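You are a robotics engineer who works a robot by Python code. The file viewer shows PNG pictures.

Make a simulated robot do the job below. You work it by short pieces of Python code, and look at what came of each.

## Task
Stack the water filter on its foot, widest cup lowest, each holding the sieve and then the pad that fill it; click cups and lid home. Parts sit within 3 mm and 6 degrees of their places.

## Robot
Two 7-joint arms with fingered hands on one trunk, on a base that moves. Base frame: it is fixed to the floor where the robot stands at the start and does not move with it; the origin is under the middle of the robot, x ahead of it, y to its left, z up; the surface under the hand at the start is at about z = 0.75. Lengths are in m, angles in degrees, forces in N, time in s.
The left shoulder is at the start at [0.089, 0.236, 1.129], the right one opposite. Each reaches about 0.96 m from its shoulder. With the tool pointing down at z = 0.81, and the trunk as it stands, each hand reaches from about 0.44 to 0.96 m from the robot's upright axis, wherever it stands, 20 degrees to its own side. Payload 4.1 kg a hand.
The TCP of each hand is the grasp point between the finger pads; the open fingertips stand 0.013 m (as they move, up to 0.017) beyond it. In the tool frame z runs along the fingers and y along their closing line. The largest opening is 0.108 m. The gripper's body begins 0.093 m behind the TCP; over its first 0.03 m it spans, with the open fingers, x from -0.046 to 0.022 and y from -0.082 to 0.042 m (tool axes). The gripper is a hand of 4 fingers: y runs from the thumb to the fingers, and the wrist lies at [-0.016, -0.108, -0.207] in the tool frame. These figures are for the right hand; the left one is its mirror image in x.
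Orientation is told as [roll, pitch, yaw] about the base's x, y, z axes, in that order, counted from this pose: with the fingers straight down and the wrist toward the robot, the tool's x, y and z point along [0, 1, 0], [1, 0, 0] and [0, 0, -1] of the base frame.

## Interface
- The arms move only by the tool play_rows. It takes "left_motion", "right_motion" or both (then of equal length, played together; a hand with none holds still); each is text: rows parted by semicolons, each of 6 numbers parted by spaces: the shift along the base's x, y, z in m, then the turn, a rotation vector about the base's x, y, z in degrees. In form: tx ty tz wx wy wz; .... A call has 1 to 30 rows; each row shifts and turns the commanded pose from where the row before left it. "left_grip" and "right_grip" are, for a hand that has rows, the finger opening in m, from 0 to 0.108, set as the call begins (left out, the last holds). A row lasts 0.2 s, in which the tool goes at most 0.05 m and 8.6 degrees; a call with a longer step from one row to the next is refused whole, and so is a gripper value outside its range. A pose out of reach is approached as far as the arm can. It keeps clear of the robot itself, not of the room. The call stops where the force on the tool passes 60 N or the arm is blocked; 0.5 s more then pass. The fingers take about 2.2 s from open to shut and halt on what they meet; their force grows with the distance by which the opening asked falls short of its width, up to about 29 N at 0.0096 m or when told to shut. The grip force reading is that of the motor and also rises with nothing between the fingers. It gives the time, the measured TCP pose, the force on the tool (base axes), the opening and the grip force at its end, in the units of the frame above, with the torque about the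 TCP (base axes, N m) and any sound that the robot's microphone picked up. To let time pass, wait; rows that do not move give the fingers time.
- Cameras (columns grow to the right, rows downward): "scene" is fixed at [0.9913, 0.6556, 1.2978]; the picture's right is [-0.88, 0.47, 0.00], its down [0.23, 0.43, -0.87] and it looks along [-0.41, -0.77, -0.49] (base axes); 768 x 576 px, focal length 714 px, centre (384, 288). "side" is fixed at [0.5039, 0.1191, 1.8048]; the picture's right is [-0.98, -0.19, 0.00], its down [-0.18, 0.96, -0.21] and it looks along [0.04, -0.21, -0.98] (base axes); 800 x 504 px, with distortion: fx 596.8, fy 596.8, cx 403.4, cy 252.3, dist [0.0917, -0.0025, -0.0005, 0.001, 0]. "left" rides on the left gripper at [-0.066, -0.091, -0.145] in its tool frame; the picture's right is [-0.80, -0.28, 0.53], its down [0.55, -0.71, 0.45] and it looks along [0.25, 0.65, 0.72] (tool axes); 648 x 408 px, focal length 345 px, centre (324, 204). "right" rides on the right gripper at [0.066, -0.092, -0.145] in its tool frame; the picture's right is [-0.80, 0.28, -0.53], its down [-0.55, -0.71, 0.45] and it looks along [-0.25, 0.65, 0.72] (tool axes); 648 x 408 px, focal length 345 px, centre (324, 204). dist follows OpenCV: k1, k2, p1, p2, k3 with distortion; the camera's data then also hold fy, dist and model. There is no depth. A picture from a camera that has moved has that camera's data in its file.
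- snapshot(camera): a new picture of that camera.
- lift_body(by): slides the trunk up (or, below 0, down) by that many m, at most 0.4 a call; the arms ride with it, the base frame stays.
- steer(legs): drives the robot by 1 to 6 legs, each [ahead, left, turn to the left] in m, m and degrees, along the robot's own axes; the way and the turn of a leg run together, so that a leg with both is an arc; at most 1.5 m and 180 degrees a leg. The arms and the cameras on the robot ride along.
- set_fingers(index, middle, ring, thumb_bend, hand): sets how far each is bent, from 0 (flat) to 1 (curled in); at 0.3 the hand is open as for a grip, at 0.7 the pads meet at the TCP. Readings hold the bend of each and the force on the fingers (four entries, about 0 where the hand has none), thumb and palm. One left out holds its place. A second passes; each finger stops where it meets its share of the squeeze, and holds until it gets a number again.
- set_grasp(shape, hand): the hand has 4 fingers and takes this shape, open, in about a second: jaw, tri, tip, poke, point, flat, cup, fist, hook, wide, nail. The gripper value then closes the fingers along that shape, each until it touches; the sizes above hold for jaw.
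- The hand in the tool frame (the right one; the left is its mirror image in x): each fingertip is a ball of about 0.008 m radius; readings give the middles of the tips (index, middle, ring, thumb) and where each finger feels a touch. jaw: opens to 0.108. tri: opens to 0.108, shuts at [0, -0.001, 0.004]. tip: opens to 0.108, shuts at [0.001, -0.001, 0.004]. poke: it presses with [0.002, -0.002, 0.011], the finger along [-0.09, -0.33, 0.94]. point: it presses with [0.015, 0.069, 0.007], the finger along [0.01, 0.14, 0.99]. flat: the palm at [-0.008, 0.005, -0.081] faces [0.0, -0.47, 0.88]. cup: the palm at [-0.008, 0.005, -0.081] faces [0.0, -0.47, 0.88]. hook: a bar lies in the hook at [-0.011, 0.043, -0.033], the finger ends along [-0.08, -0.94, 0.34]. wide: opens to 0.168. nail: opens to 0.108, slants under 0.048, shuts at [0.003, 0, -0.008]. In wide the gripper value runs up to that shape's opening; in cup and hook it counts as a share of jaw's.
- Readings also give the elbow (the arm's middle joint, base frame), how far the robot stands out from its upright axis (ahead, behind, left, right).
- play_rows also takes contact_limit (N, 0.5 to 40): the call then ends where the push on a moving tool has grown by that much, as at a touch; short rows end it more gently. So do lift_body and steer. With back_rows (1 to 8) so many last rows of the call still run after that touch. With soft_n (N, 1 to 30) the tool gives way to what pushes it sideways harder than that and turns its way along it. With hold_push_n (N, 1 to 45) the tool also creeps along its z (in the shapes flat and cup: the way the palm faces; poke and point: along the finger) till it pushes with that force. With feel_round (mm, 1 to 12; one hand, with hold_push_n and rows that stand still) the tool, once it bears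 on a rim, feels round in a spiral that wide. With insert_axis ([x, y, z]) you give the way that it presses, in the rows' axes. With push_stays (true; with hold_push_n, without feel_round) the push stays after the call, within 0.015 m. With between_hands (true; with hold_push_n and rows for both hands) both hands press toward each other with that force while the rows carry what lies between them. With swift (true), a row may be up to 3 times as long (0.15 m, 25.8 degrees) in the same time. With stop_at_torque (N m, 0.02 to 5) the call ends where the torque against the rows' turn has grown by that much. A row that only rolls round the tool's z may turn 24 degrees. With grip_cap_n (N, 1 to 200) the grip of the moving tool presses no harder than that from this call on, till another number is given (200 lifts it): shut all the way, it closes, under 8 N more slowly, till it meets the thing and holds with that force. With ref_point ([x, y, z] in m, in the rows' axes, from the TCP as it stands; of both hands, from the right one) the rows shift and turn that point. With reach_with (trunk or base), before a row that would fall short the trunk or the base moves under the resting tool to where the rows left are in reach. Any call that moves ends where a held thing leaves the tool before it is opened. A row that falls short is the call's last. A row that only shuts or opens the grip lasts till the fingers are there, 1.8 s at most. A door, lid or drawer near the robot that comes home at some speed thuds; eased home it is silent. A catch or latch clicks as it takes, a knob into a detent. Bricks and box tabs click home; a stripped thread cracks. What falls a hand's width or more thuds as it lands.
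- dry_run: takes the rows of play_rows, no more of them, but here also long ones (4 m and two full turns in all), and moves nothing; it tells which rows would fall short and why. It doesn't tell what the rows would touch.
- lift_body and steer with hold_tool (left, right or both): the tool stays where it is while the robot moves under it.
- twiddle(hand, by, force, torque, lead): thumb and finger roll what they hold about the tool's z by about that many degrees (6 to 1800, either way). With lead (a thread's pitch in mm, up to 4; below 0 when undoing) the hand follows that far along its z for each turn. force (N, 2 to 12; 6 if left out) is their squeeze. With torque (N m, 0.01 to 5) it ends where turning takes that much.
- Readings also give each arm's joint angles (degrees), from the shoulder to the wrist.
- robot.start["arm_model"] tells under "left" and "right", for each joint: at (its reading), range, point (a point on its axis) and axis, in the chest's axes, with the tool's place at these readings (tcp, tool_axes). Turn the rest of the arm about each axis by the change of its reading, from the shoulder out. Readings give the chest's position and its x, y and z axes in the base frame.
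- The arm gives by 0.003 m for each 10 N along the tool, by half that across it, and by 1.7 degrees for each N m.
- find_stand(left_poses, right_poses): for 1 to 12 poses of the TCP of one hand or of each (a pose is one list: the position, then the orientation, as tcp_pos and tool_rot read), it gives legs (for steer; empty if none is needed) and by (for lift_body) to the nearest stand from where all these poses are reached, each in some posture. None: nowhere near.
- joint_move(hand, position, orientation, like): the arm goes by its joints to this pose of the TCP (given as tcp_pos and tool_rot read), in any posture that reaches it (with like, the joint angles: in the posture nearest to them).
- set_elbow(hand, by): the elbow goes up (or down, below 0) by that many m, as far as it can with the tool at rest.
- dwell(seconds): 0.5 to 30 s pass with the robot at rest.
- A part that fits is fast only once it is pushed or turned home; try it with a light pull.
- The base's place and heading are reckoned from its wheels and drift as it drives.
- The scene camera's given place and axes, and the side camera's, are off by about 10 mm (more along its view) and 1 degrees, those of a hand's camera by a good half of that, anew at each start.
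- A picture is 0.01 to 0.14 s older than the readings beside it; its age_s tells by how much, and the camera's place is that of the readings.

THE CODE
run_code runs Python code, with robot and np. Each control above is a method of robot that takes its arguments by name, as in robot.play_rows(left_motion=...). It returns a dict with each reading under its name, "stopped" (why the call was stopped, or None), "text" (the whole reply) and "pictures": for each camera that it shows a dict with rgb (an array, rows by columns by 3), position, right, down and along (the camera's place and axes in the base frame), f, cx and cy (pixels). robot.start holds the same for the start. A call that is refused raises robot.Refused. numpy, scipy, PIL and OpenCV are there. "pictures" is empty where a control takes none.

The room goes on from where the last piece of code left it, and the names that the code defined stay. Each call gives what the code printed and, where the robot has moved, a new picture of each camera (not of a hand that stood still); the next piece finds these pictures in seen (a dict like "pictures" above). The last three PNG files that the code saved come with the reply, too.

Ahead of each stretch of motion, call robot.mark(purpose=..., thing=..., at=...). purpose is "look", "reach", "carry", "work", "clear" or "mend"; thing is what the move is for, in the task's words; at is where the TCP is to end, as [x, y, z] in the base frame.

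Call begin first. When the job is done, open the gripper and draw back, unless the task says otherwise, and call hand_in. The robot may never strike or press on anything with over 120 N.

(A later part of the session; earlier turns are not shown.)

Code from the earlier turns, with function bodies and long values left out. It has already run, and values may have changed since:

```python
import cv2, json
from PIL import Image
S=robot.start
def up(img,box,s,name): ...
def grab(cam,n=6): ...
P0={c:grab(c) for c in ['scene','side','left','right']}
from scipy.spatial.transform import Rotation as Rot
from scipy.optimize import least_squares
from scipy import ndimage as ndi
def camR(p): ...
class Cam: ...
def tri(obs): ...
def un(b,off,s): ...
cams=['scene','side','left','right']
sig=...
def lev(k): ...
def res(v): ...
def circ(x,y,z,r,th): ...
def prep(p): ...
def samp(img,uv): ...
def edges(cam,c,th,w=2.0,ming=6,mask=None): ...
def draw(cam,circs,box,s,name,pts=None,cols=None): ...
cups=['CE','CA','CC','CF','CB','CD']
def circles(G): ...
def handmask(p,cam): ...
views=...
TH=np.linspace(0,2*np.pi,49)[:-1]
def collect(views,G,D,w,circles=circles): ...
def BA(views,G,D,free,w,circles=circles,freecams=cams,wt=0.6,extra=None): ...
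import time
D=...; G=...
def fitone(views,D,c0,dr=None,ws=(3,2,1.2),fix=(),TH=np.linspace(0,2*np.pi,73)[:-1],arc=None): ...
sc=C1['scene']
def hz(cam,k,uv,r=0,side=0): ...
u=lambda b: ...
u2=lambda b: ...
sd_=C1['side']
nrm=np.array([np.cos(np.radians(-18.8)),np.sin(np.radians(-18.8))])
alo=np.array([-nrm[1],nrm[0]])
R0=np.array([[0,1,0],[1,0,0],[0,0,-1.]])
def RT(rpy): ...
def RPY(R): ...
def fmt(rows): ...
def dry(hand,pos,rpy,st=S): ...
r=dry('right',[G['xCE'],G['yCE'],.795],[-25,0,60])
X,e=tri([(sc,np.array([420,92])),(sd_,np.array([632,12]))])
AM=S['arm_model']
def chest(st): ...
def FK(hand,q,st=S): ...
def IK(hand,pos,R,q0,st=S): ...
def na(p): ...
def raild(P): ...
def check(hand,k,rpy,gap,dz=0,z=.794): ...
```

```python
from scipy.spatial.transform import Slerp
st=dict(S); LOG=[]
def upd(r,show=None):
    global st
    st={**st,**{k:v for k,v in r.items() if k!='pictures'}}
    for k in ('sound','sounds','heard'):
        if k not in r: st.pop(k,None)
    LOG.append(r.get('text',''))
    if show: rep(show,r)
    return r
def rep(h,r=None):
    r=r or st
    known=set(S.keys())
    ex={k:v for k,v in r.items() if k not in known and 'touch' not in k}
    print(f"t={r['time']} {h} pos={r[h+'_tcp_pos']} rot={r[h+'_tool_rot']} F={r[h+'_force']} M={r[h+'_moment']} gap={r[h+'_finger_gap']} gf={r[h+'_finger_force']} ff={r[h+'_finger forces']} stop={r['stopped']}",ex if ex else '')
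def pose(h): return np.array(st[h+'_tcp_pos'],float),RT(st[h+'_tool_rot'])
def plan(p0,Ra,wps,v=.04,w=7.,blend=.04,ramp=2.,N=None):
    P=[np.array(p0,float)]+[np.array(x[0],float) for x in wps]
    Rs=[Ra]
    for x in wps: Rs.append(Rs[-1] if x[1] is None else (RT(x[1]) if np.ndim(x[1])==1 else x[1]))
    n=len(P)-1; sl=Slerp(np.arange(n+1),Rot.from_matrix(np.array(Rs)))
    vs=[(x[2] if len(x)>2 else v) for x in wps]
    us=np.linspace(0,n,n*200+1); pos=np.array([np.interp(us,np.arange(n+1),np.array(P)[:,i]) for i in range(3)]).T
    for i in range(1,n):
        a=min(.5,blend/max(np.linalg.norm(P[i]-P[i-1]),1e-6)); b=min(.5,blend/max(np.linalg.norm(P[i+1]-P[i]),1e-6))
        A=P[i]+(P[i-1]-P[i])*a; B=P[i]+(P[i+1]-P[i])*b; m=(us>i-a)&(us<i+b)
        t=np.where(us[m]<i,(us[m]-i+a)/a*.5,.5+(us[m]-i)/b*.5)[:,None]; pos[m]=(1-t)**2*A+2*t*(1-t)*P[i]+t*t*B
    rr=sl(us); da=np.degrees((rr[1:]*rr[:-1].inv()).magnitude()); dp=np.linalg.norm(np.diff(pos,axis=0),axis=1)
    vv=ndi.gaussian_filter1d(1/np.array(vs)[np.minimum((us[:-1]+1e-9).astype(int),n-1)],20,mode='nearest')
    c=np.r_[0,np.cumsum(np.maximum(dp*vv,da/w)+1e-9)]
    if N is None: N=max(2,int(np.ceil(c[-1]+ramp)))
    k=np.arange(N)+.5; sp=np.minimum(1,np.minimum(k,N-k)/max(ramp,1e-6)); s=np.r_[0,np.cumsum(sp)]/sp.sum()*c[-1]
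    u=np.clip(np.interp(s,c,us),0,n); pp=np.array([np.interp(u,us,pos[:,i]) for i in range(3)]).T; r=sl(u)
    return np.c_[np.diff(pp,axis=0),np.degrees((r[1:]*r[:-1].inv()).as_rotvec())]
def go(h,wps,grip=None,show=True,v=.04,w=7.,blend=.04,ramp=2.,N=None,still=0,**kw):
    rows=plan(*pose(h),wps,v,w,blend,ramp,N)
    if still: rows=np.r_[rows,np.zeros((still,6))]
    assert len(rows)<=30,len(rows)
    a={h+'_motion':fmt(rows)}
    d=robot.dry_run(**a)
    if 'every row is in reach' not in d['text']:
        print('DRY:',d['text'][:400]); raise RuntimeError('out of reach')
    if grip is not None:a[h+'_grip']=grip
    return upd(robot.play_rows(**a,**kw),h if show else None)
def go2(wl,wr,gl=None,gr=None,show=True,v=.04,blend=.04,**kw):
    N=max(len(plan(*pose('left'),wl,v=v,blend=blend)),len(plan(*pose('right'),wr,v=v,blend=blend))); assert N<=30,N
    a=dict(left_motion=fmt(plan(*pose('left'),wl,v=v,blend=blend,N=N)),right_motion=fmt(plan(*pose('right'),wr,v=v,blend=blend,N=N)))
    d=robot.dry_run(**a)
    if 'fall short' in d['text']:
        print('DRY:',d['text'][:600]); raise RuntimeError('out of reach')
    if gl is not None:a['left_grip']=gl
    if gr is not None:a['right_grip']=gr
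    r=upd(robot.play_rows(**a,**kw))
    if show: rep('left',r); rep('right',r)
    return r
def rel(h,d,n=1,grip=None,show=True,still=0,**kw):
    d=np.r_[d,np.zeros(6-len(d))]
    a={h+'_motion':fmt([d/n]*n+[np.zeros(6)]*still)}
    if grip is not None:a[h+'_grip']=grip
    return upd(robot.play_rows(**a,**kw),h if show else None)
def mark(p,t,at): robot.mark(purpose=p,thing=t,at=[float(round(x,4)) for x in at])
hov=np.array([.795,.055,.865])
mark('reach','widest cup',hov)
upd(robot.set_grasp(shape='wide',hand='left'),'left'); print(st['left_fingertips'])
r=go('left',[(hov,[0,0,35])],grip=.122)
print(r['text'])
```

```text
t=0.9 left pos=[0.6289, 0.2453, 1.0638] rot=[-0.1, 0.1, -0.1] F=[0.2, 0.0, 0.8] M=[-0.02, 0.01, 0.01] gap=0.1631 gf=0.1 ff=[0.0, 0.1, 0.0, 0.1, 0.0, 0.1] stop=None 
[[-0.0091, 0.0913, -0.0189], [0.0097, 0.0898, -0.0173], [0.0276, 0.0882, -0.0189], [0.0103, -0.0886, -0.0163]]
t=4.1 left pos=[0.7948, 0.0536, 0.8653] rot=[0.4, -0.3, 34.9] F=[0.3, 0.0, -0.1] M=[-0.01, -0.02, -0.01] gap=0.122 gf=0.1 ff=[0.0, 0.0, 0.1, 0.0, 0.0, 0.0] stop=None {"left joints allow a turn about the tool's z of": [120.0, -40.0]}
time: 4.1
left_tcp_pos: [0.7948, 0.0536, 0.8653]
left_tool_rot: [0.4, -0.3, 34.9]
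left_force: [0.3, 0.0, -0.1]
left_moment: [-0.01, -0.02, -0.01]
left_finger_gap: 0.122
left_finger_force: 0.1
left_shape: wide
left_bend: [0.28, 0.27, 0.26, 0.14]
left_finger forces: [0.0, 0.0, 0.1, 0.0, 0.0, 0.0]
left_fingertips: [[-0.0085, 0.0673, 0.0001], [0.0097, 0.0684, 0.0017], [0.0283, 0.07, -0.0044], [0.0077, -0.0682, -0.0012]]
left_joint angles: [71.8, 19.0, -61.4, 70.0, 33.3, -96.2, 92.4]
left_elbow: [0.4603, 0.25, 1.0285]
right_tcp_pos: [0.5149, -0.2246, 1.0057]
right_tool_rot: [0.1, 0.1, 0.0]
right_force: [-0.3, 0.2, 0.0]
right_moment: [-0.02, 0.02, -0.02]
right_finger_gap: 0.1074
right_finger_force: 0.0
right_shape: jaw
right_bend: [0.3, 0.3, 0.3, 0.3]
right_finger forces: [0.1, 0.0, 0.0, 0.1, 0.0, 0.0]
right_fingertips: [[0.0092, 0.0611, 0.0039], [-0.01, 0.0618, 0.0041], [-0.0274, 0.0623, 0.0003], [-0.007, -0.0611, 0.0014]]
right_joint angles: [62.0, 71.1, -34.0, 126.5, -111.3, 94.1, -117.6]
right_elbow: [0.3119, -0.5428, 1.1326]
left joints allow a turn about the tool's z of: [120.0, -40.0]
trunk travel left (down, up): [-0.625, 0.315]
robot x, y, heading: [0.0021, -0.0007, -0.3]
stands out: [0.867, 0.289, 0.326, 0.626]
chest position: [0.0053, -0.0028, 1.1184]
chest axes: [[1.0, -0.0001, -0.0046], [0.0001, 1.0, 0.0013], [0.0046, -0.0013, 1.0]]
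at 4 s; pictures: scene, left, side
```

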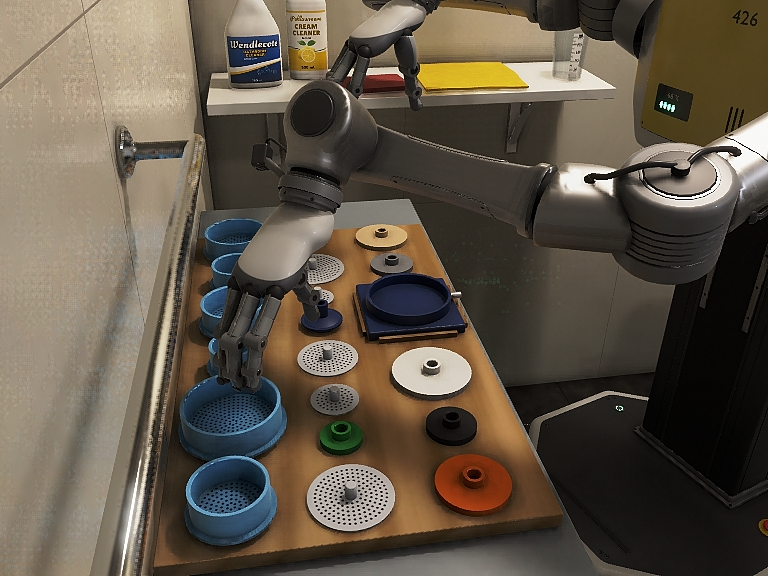

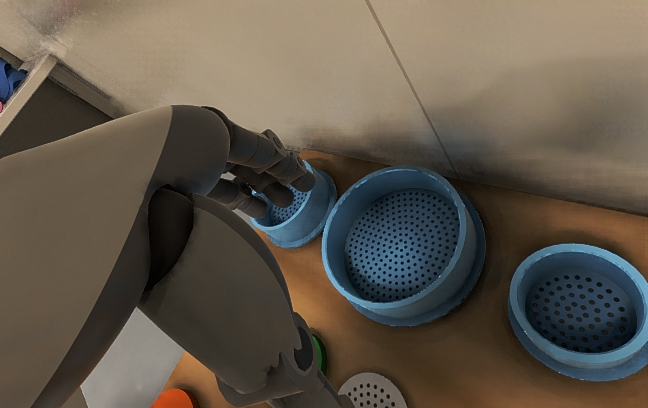

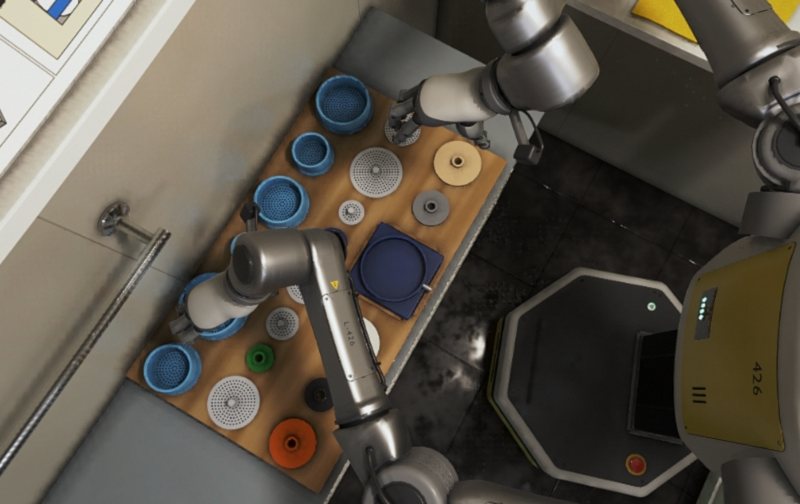

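```python
def shot(cam,n=4):
    p=grab(cam,n); p['st']=dict(st); return p
pL1=shot('left')
views.append(dict(cam='left',p=pL1,mask=handmask(pL1,'left'),only=['CEo','CEi','CDo','CDi','CFo','CFi','SE']))
def pnp(p,d0,cs,mask,ws=(6,3,1.5,1.2),TH=np.linspace(0,2*np.pi,97)[:-1]):
    d=np.array(d0,float)
    for w in ws:
        cam=Cam(p,d); M=[(c,)+edges(cam,c,TH,w=w,mask=mask,ming=4) for c in cs if (np.array(c[:3])-cam.t)@cam.R[2]>.05]
        M=[m for m in M if len(m[1])>3]; X=np.concatenate([circ(*c,th) for c,th,e,n in M]); E=np.concatenate([m[2] for m in M]); Nn=np.concatenate([m[3] for m in M])
        f=lambda v: np.r_[((Cam(p,v).proj(X)-E)*Nn).sum(1),(v-d0)/np.array([.01]*3+[.02]*3)*.3]
        s=least_squares(f,d,loss='cauchy',f_scale=max(.35,w/4),x_scale=.001); d=s.x
    return d,float(np.median(abs(s.fun))),len(X),s.jac.T@s.jac
cs=circles(G)
sel=[cs[k] for k in views[-1]['only']]
draw(Cam(pL1,D['left']),sel,(200,120,648,408),3,'a.png')
```

```text
at 4 s; pictures: a.png
```

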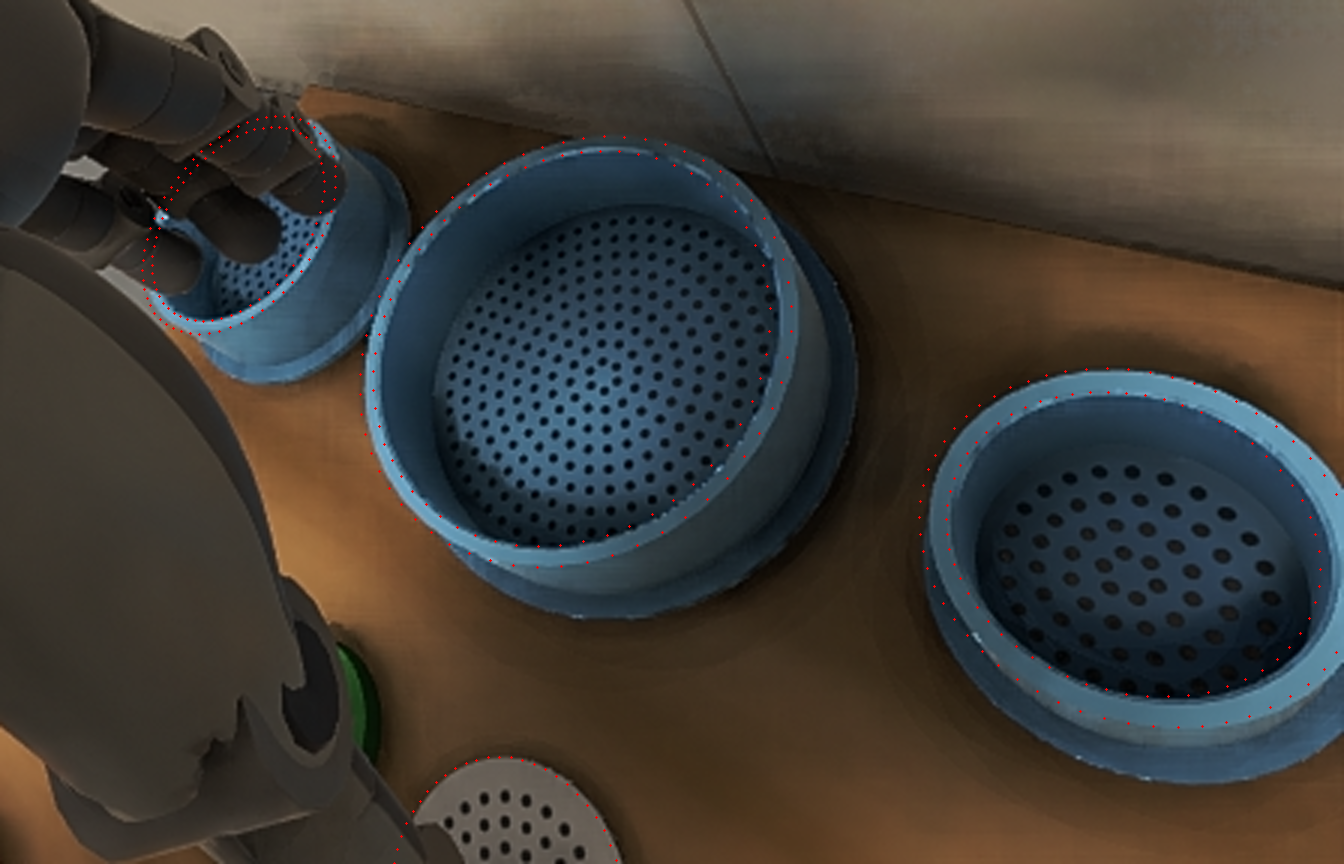

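```python
def vcam(v,D,dv=None):
    d=np.array(D[v['cam']])+(v.get('dv',0) if dv is None else dv); return Cam(v['p'],d)
SV=np.array([.0005]*3+[np.radians(.1)]*3)
def BA(views,G,D,free,w,circles=circles,wt=0.6,freecams=cams):
    cs=circles(G); keys=list(cs); M=[]
    for v in views:
        cam=vcam(v,D); L=[]
        for j,k in enumerate(keys):
            if ('only' in v and k not in v['only']) or k in v.get('skip',()): continue
            c=cs[k]
            if (np.array(c[:3])-cam.t)@cam.R[2]<0.05: continue
            th,e,n=edges(cam,c,TH,w=w,mask=v['mask'],ming=4)
            if len(th)>5: L.append((np.full(len(th),j),th,e,n))
        M.append([np.concatenate(x) for x in zip(*L)])
    hv=[i for i,v in enumerate(views) if v['cam'] in('left','right')]; nc=len(freecams); nh=len(hv)
    def unpack(x):
        G2=dict(G); D2=dict(D)
        for i,c in enumerate(freecams): D2[c]=x[6*i:6*i+6]
        dv={i:x[6*(nc+j):6*(nc+j)+6] for j,i in enumerate(hv)}
        for i,k in enumerate(free): G2[k]=x[6*(nc+nh)+i]
        return G2,D2,dv
    def f(x):
        G2,D2,dv=unpack(x); C=np.array(list(circles(G2).values())); r=[]
        for i,(v,(j,th,e,n)) in enumerate(zip(views,M)):
            X=C[j,:3]+C[j,3:4]*np.c_[np.cos(th),np.sin(th),0*th]
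            r.append(((vcam(v,D2,dv.get(i,0)).proj(X)-e)*n).sum(1))
        r=np.concatenate(r); r=np.sign(r)*np.sqrt(np.log1p((r/.35)**2))*.35/wt
        return np.concatenate([r]+[D2[c]/sig[c] for c in freecams]+[dv[i]/SV for i in hv]+[(x-x0)[6*(nc+nh):]/.05])
    x0=np.concatenate([D[c] for c in freecams]+[views[i].get('dv',np.zeros(6)) for i in hv]+[[G[k] for k in free]])
    s=least_squares(f,x0,x_scale=.001,max_nfev=20)
    G2,D2,dv=unpack(s.x)
    for i in hv: views[i]['dv']=dv[i]
    n=sum(len(m[0]) for m in M)
    return G2,D2,np.median(abs(s.fun[:n]))*wt,np.sqrt(np.diag(np.linalg.pinv(s.jac.T@s.jac)))
def addview(p,cam,only,ws=(4,2.5,1.5,1.2),mask=None):
    m=handmask(p,cam) if mask is None else mask; cs=circles(G)
    d,e,n,_=pnp(p,D[cam],[cs[k] for k in only],m,ws=ws)
    print('pnp',np.round((d-D[cam])[:3]*1e3,1),np.round(np.degrees((d-D[cam])[3:]),2),round(e,2),n)
    return dict(cam=cam,p=p,mask=m,only=only,dv=d-D[cam])
def showD():
    for c in cams: print(c,np.round(D[c][:3]*1e3,1),np.round(np.degrees(D[c][3:]),2))
    for v in views:
        if 'dv' in v: print('  view',v['cam'],np.round(v['dv'][:3]*1e3,1),np.round(np.degrees(v['dv'][3:]),2))
    print({k:float(round(v*1e3,1)) for k,v in G.items()})
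views[-1]=addview(pL1,'left',views[-1]['only'])
t0=time.time()
for w in (1.3,1.0):
    G,D,e,sd=BA(views,G,D,[k for k in G if k not in('fwall','dc','ds','dp')],w); print(e,time.time()-t0)
showD(); print(np.round(sd*1e3,1))
def tips(h,s=None):
    s=s or st; return np.array(s[h+'_tcp_pos'])+np.array(s[h+'_fingertips'])@RT(s[h+'_tool_rot']).T
def drawtips(cam,T,box,s,name,r=.008):
    im=draw(cam,[],box,s,None)
    for X in T:
        d=X-cam.t; dist=np.linalg.norm(d); d/=dist; a=np.cross(d,[0,0,1]); a/=np.linalg.norm(a); b=np.cross(d,a)
        th=np.linspace(0,2*np.pi,25)[:,None]
        for u in (cam.proj(X+r*(a*np.cos(th)+b*np.sin(th)))-box[:2]+.5)*s-.5: cv2.circle(im,(int(round(u[0])),int(round(u[1]))),1,(255,0,0),-1)
    if name: Image.fromarray(im).save(name)
    return im
drawtips(Cam(pL1,D['left']),tips('left'),(220,130,340,240),8,'a.png')
ps=shot('scene'); drawtips(Cam(ps,D['scene']),tips('left'),(200,270,350,410),7,'b.png')
drawtips(Cam(P0['scene'],D['scene']),np.r_[tips('left',S),tips('right',S)],(310,70,620,260),4.5,'c.png');
```

```text
pnp [-3.   0.3  0.6] [ 0.01 -0.34  0.33] 0.19 369
0.1365035957468395 3.6241495609283447
0.12401903235592943 6.833117485046387
scene [5.  2.7 0.1] [ 0.61 -0.31  0.17]
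side [ 5.9 -1.8 -4.7] [-0.15  0.31  0.15]
left [-1.1 -0.7  2.7] [-0.12 -0.17 -0.22]
right [ 1.3 -2.8  8.6] [-0.23 -0.49 -0.25]
  view left [0.1 0.  0.1] [-0.03  0.01 -0.06]
  view right [ 0. -0.  0.] [-0.01 -0.02 -0.01]
  view left [-0.1 -0.  -0.1] [ 0.02 -0.02  0.05]
{'zc': 804.8, 'zs': 770.4, 'zp': 775.4, 'zl': 776.3, 'zf': 797.0, 'wall': 4.2, 'r_lid': 28.0, 'r_foot': 58.2, 'fwall': 4.0, 'rc0': 53.1, 'dc': 5.0, 'rs0': 48.1, 'ds': 5.0, 'rp0': 48.2, 'dp': 5.0, 'xCA': 707.0, 'yCA': -351.4, 'xCB': 742.8, 'yCB': -246.5, 'xCC': 777.0, 'yCC': -146.4, 'xCD': 809.6, 'yCD': -51.0, 'xCE': 845.4, 'yCE': 54.0, 'xCF': 884.4, 'yCF': 168.4, 'xSA': 592.9, 'ySA': -332.4, 'xSB': 624.4, 'ySB': -240.1, 'xSC': 652.7, 'ySC': -157.0, 'xSD': 700.6, 'ySD': -16.5, 'xSE': 727.3, 'ySE': 61.9, 'xSF': 776.0, 'ySF': 204.3, 'xtan': 481.4, 'ytan': -284.1, 'xgrey': 513.0, 'ygrey': -191.6, 'xwhite': 603.0, 'ywhite': 72.4, 'xblack': 634.6, 'yblack': 165.1, 'xorange': 663.0, 'yorange': 248.2, 'xgreen': 749.3, 'ygreen': 126.0, 'xlid': 674.3, 'ylid': -93.8, 'xfoot': 555.4, 'yfoot': -66.8}
[1.9 2.9 2.1 0.4 3.1 1.9 2.8 2.8 3.5 1.9 2.5 3.4 2.3 2.  2.6 2.6 2.3 3.
 2.6 2.1 3.3 2.7 2.6 3.  0.5 0.5 0.5 1.5 1.5 1.5 0.5 0.5 0.5 1.7 1.7 1.7
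 0.5 0.5 0.5 1.5 1.6 1.5 3.3 3.3 3.2 3.3 3.2 0.  0.1 0.1 0.1 0.1 0.1 2.8
 1.9 2.5 1.7 2.2 1.6 2.  1.5 1.7 1.4 1.6 1.4 2.8 2.  2.5 1.9 2.3 1.8 1.9
 1.6 1.7 1.5 1.5 1.4 2.7 2.2 2.4 2.1 1.8 1.7 1.6 1.7 1.5 1.6 1.6 1.5 2.1
 1.7 2.1 1.9]
at 4 s; pictures: a.png, b.png, c.png
```

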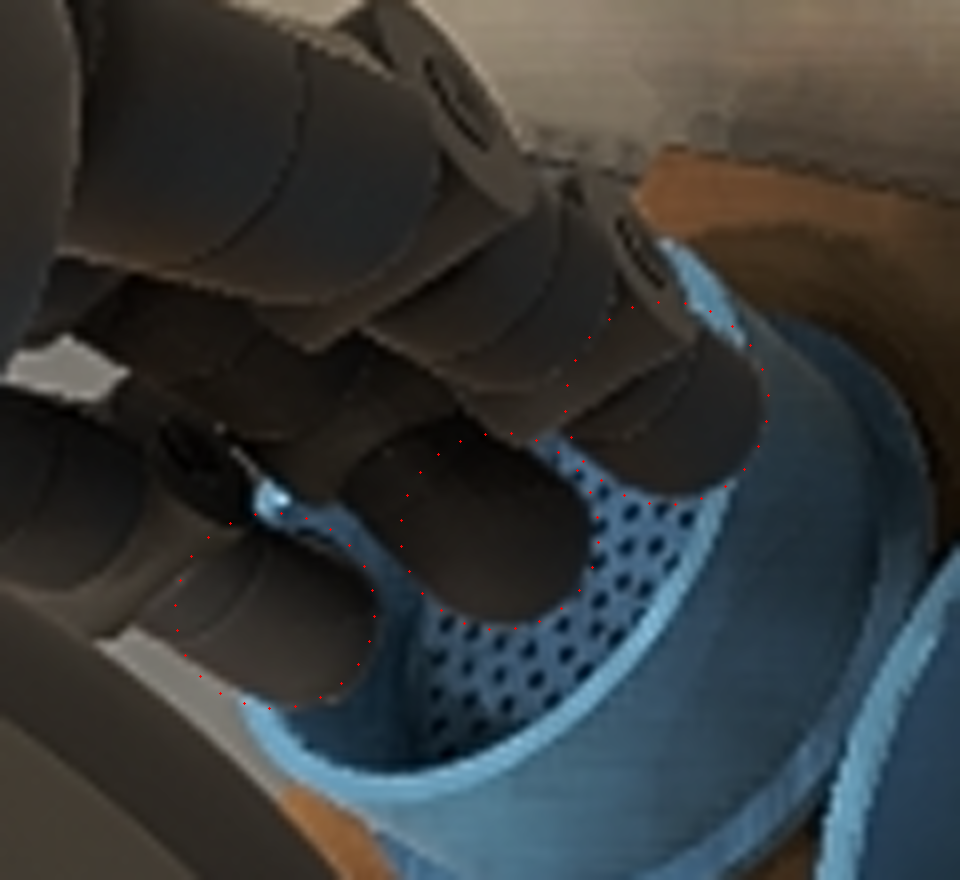

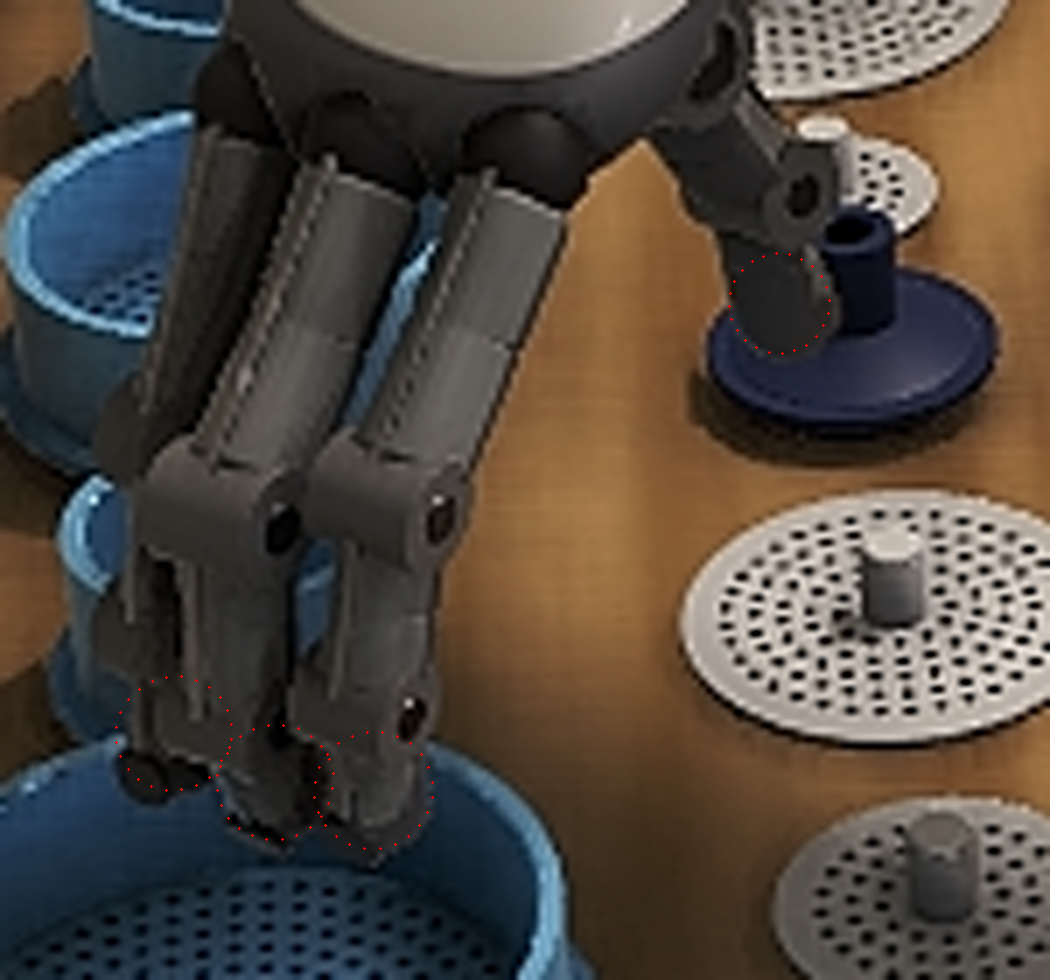

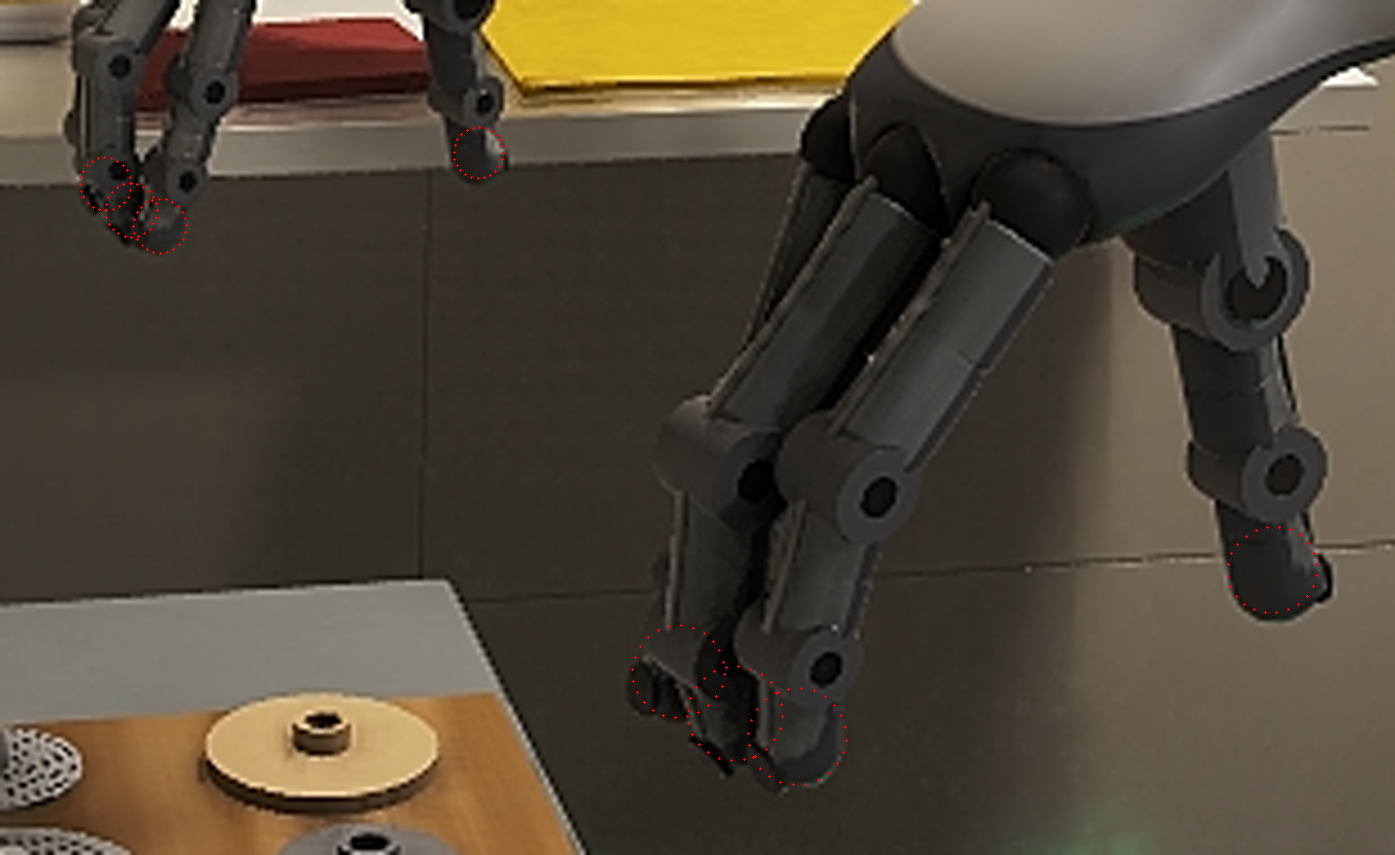

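```python
def xy(k): return np.array([G['x'+k],G['y'+k]])
def tcp_for(c,rpy,off): return np.array(c)-RT(rpy)@np.array(off)
gone=set()
def clear(h,k,pos,rpy,ft):
    T=pos+np.array(ft)@RT(rpy).T
    own=np.linalg.norm(T[:,:2]-xy(k),axis=1)-(.053-.005*cups.index(k))-.008
    nb=np.min([np.linalg.norm(T[:,:2]-xy(o),axis=1)-(.053-.005*i)-.008 for i,o in enumerate(cups) if o!=k and o not in gone]+[np.ones(4)],axis=0)
    print('own',np.round(own*1e3,1),'nb',np.round(nb*1e3,1),'wall',np.round((.851-na(T)[:,0]-.008)*1e3,1),'z',np.round(T[:,2]*1e3,1))
rpy=[0,0,34]
g=tcp_for([*xy('CE'),.7935],rpy,[.008,0,0])
ft=np.array(st['left_fingertips']); ft[:,1]-=np.sign(ft[:,1])*.002
clear('left','CE',g,rpy,ft)
mark('reach','widest cup',g)
r=go('left',[(g+[0,0,.03],rpy,.025)],grip=.118)
print(st['left_fingertips'],g)
pL2=shot('left'); 
v=addview(pL2,'left',['CEo','CEi','CDo','CDi']); views.append(v)
cs=circles(G)
draw(Cam(pL2,D['left']),[cs[k] for k in v['only']],(150,120,648,408),2.7,'a.png')
clear('left','CE',pose('left')[0],st['left_tool_rot'],st['left_fingertips'])
```

```text
own [ 6.4  5.4 10.   5.2] nb [48.8 31.4 13.9 34.3] wall [ 7.5 21.3 35.2 99.9] z [793.4 791.8 797.9 794.7]
t=5.6 left pos=[0.8484, 0.0486, 0.8237] rot=[-0.1, 0.4, 34.2] F=[0.5, -0.2, -0.5] M=[-0.01, 0.02, 0.02] gap=0.1174 gf=0.1 ff=[0.0, 0.1, 0.1, 0.0, 0.1, 0.0] stop=None {"left joints allow a turn about the tool's z of": [90.0, -10.0]}
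[[-0.0096, 0.0655, 0.0008], [0.0095, 0.0673, 0.0017], [0.0277, 0.0665, -0.0026], [0.0079, -0.0658, -0.0003]] [0.84986333 0.04732009 0.7935    ]
pnp [-3.4  6.4 -2.3] [-1.93 -0.86  1.22] 0.15 91
own [5.8 5.9 8.4 5.3] nb [47.9 29.5 13.6 36. ] wall [  8.4  22.6  37.6 101.4] z [822.5 821.5 825.8 824.4]
at 6 s; pictures: scene, left, side, a.png
```

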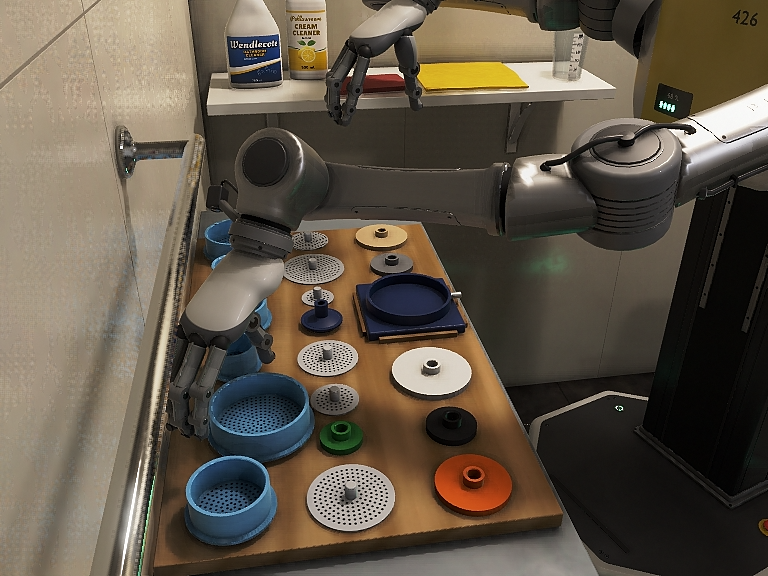

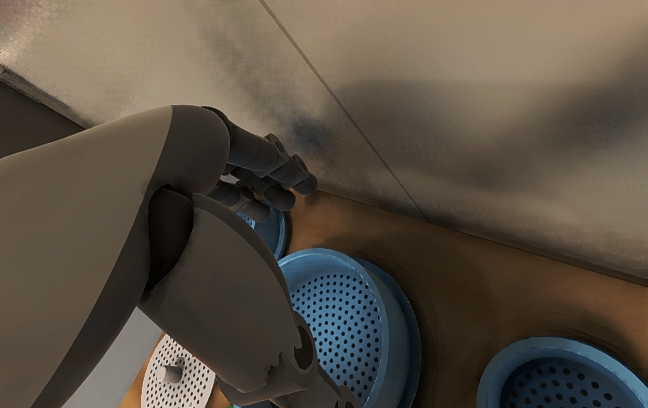

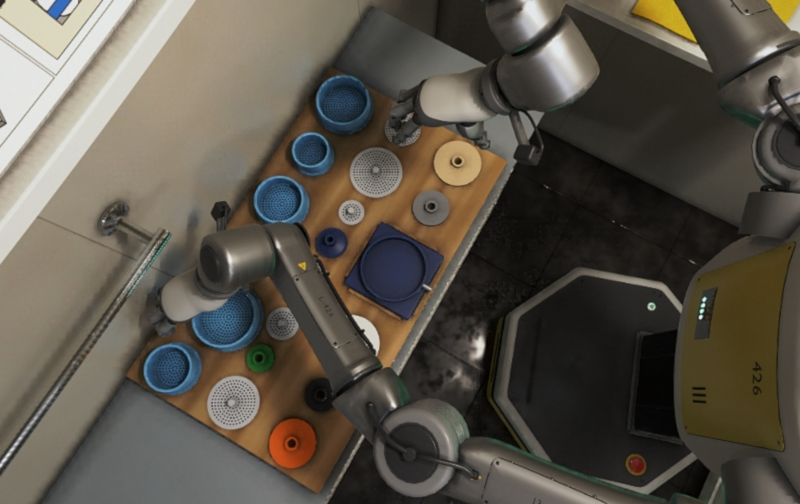

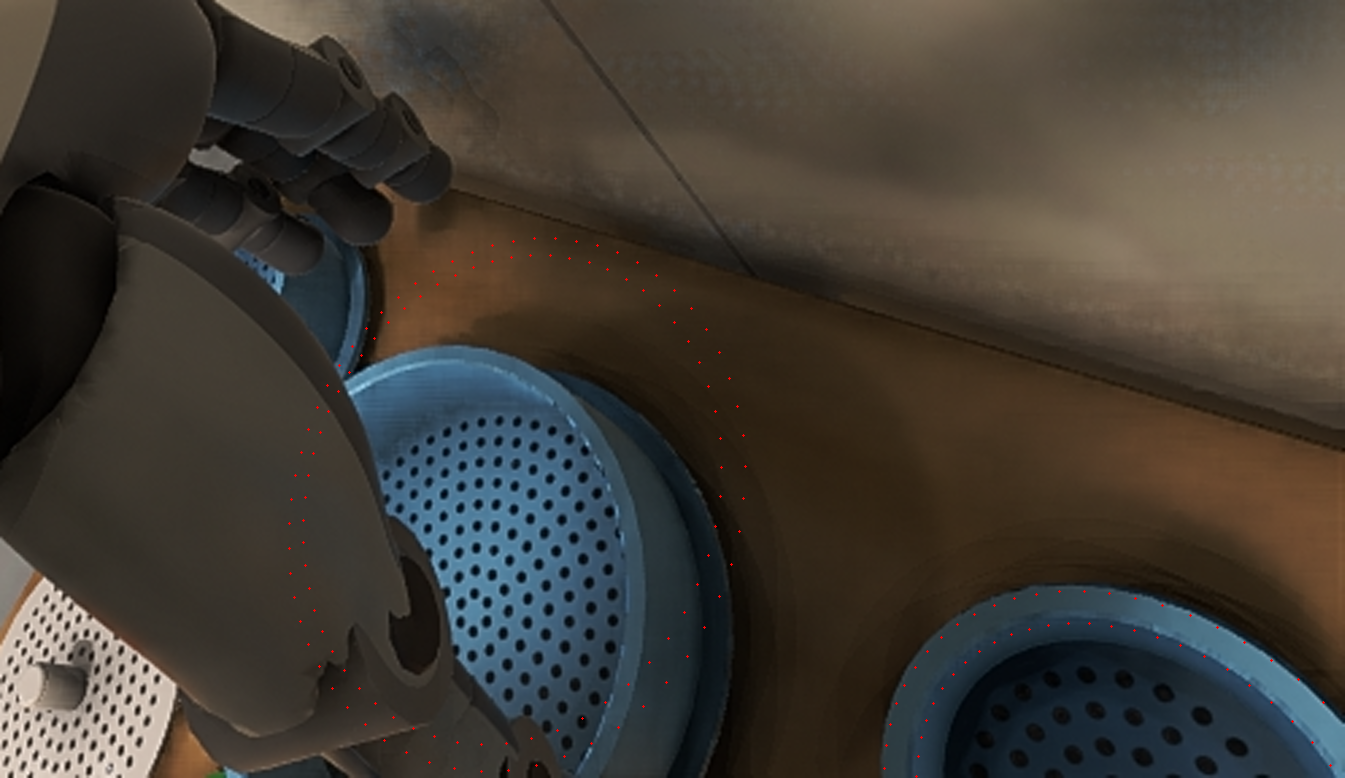

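```python
views.pop()
print(LOG[-1])
ps2=shot('scene'); pd2=shot('side')
cs=circles(G)
a=draw(Cam(ps2,D['scene']),list(cs.values()),(150,200,400,560),3.5,'a.png')
b=draw(Cam(pd2,D['side']),list(cs.values()),(120,60,400,440),3.3,'b.png')
print(np.round(plan(np.array([0.7948, 0.0536, 0.8653]),RT([.4,-.3,34.9]),[(g+[0,0,.03],rpy,.025)]),4))
```

```text
time: 5.6
left_tcp_pos: [0.8484, 0.0486, 0.8237]
left_tool_rot: [-0.1, 0.4, 34.2]
left_force: [0.5, -0.2, -0.5]
left_moment: [-0.01, 0.02, 0.02]
left_finger_gap: 0.1174
left_finger_force: 0.1
left_shape: wide
left_bend: [0.29, 0.28, 0.27, 0.37]
left_finger forces: [0.0, 0.1, 0.1, 0.0, 0.1, 0.0]
left_fingertips: [[-0.0096, 0.0655, 0.0008], [0.0095, 0.0673, 0.0017], [0.0277, 0.0665, -0.0026], [0.0079, -0.0658, -0.0003]]
left_joint angles: [75.3, 10.3, -64.4, 44.8, 35.2, -80.3, 85.6]
left_elbow: [0.4592, 0.1894, 1.0328]
right_tcp_pos: [0.5148, -0.2243, 1.0058]
right_tool_rot: [0.0, 0.1, 0.1]
right_force: [-0.2, -0.1, -0.1]
right_moment: [-0.04, -0.01, -0.03]
right_finger_gap: 0.1074
right_finger_force: 0.1
right_shape: jaw
right_bend: [0.3, 0.3, 0.3, 0.3]
right_finger forces: [0.0, 0.1, 0.1, 0.0, 0.1, 0.0]
right_fingertips: [[0.0092, 0.0611, 0.0039], [-0.01, 0.0618, 0.0041], [-0.0274, 0.0623, 0.0003], [-0.007, -0.0611, 0.0014]]
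right_joint angles: [62.1, 71.1, -34.0, 126.5, -111.3, 94.2, -117.6]
right_elbow: [0.3119, -0.5428, 1.1326]
left joints allow a turn about the tool's z of: [90.0, -10.0]
trunk travel left (down, up): [-0.625, 0.315]
robot x, y, heading: [0.0021, -0.0007, -0.3]
stands out: [0.92, 0.289, 0.307, 0.625]
chest position: [0.0054, -0.0029, 1.1184]
chest axes: [[1.0, 0.0001, -0.0047], [0.0, 1.0, 0.0014], [0.0047, -0.0014, 1.0]]
[[ 0.0046 -0.0005 -0.0035 -0.0416  0.0018 -0.0751]
 [ 0.0138 -0.0016 -0.0104 -0.1249  0.0053 -0.2253]
 [ 0.0184 -0.0021 -0.0139 -0.1665  0.007  -0.3003]
 [ 0.0138 -0.0016 -0.0104 -0.1249  0.0053 -0.2253]
 [ 0.0046 -0.0005 -0.0035 -0.0416  0.0018 -0.0751]]
at 6 s; pictures: a.png, b.png
```

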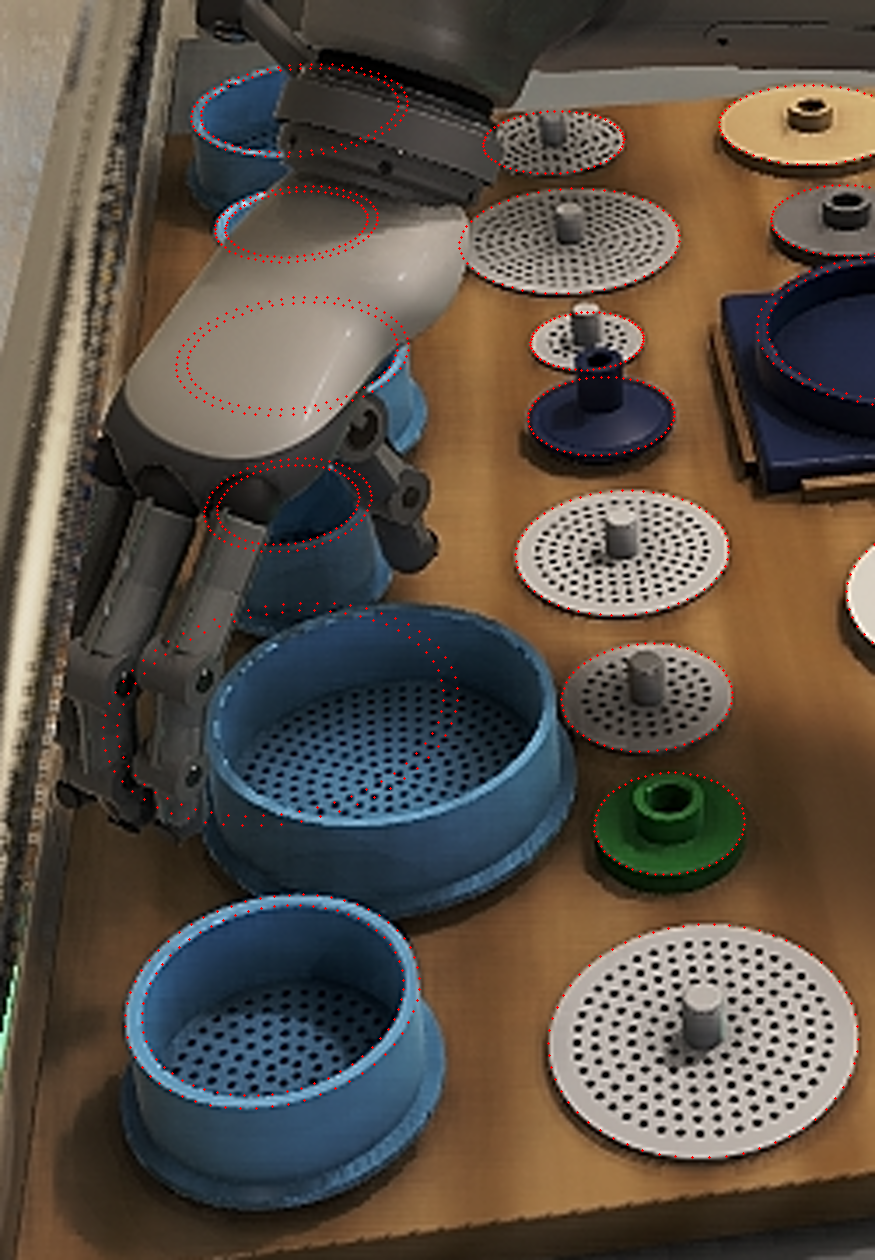

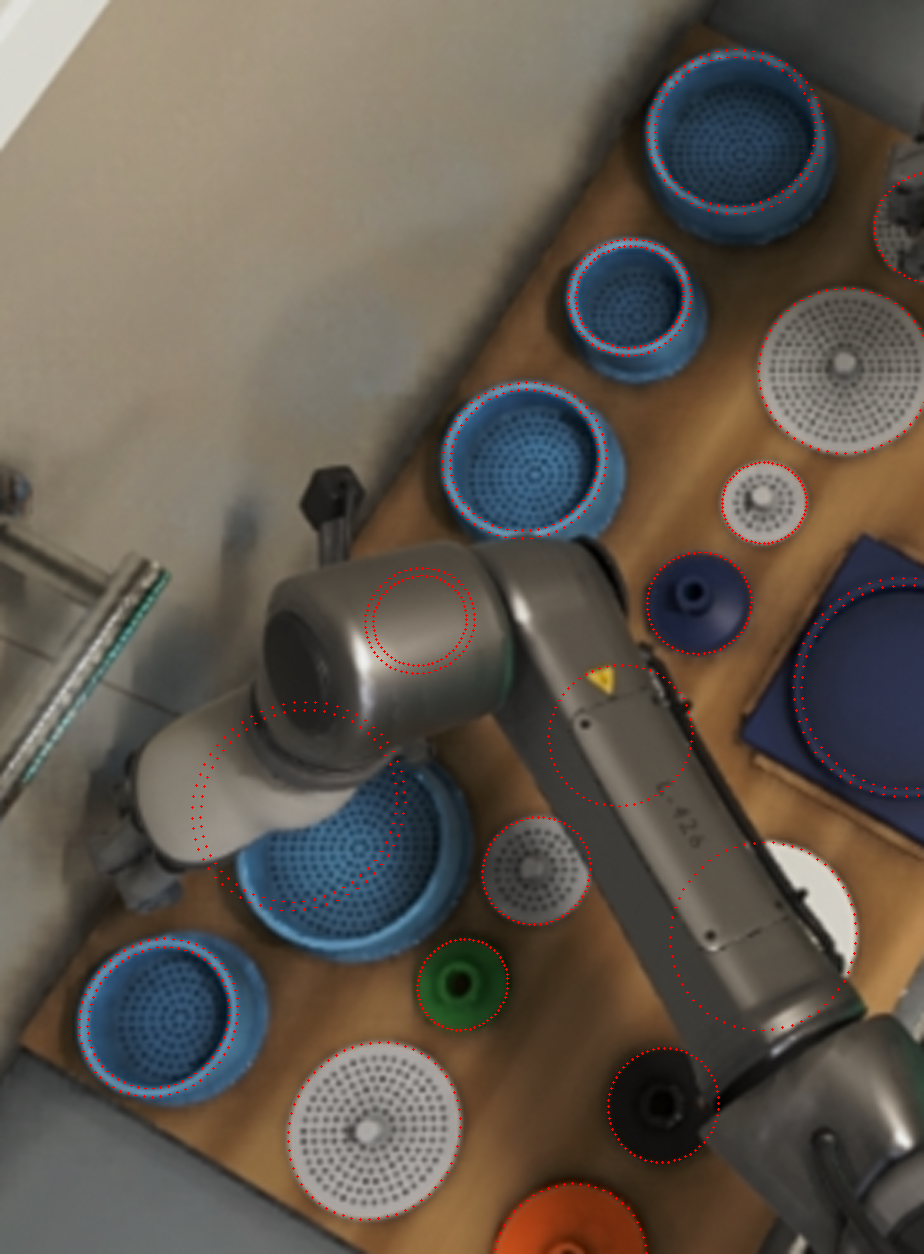

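```python
def V(p,cam,mask=None):
    return dict(cam=cam,p=p,mask=(handmask(p,cam) if mask is None and cam in('left','right') else mask))
vs=[V(ps2,'scene'),V(pL2,'left')]
x0=Cam(ps2,D['scene']).onz(un((383,716),(150,200),3.5),G['zc'])[0]; print(x0)
for vv in ([vs[0]],[vs[1]],[V(pd2,'side')],vs):
    c,e,n=fitone(vv,D,(x0[0],x0[1],G['zc'],G['rc0']),dr=.0041,ws=(3,2,1.2,1.2),fix=(2,3)); print(np.round(c*1e3,1),e,n)
cCE=c
for vv in ([vs[0]],[vs[1]]):
    c,e,n=fitone(vv,D,cs['CDo'],dr=.0041,ws=(4,2,1.2,1.2),fix=(2,3)); print('CD',np.round(c*1e3,1),e,n, np.round(xy('CD')*1e3,1))
draw(Cam(pL2,D['left']),[cCE,cCE-[0,0,0,.0041],cs['CDo'],cs['CDi'],cs['SF'],(G['xCF'],G['yCF'],G['zc']-.0288,.043)],(130,120,648,408),2.6,'a.png');
```

```text
[0.81948416 0.07237018 0.80475331]
[818.5  68.5 804.8  53.1] 0.3050151238317974 140
[819.7  72.9 804.8  53.1] 0.3837680599576455 32
[821.8  72.1 804.8  53.1] 0.3155185641242649 74
[818.9  68.7 804.8  53.1] 0.34478374854067867 191
CD [811.2 -50.8 804.8  28.2] 0.29999452952784 81 [809.6 -51. ]
CD [810.3 -50.4 804.8  28.2] 0.17587186796071888 56 [809.6 -51. ]
at 6 s; pictures: a.png
```

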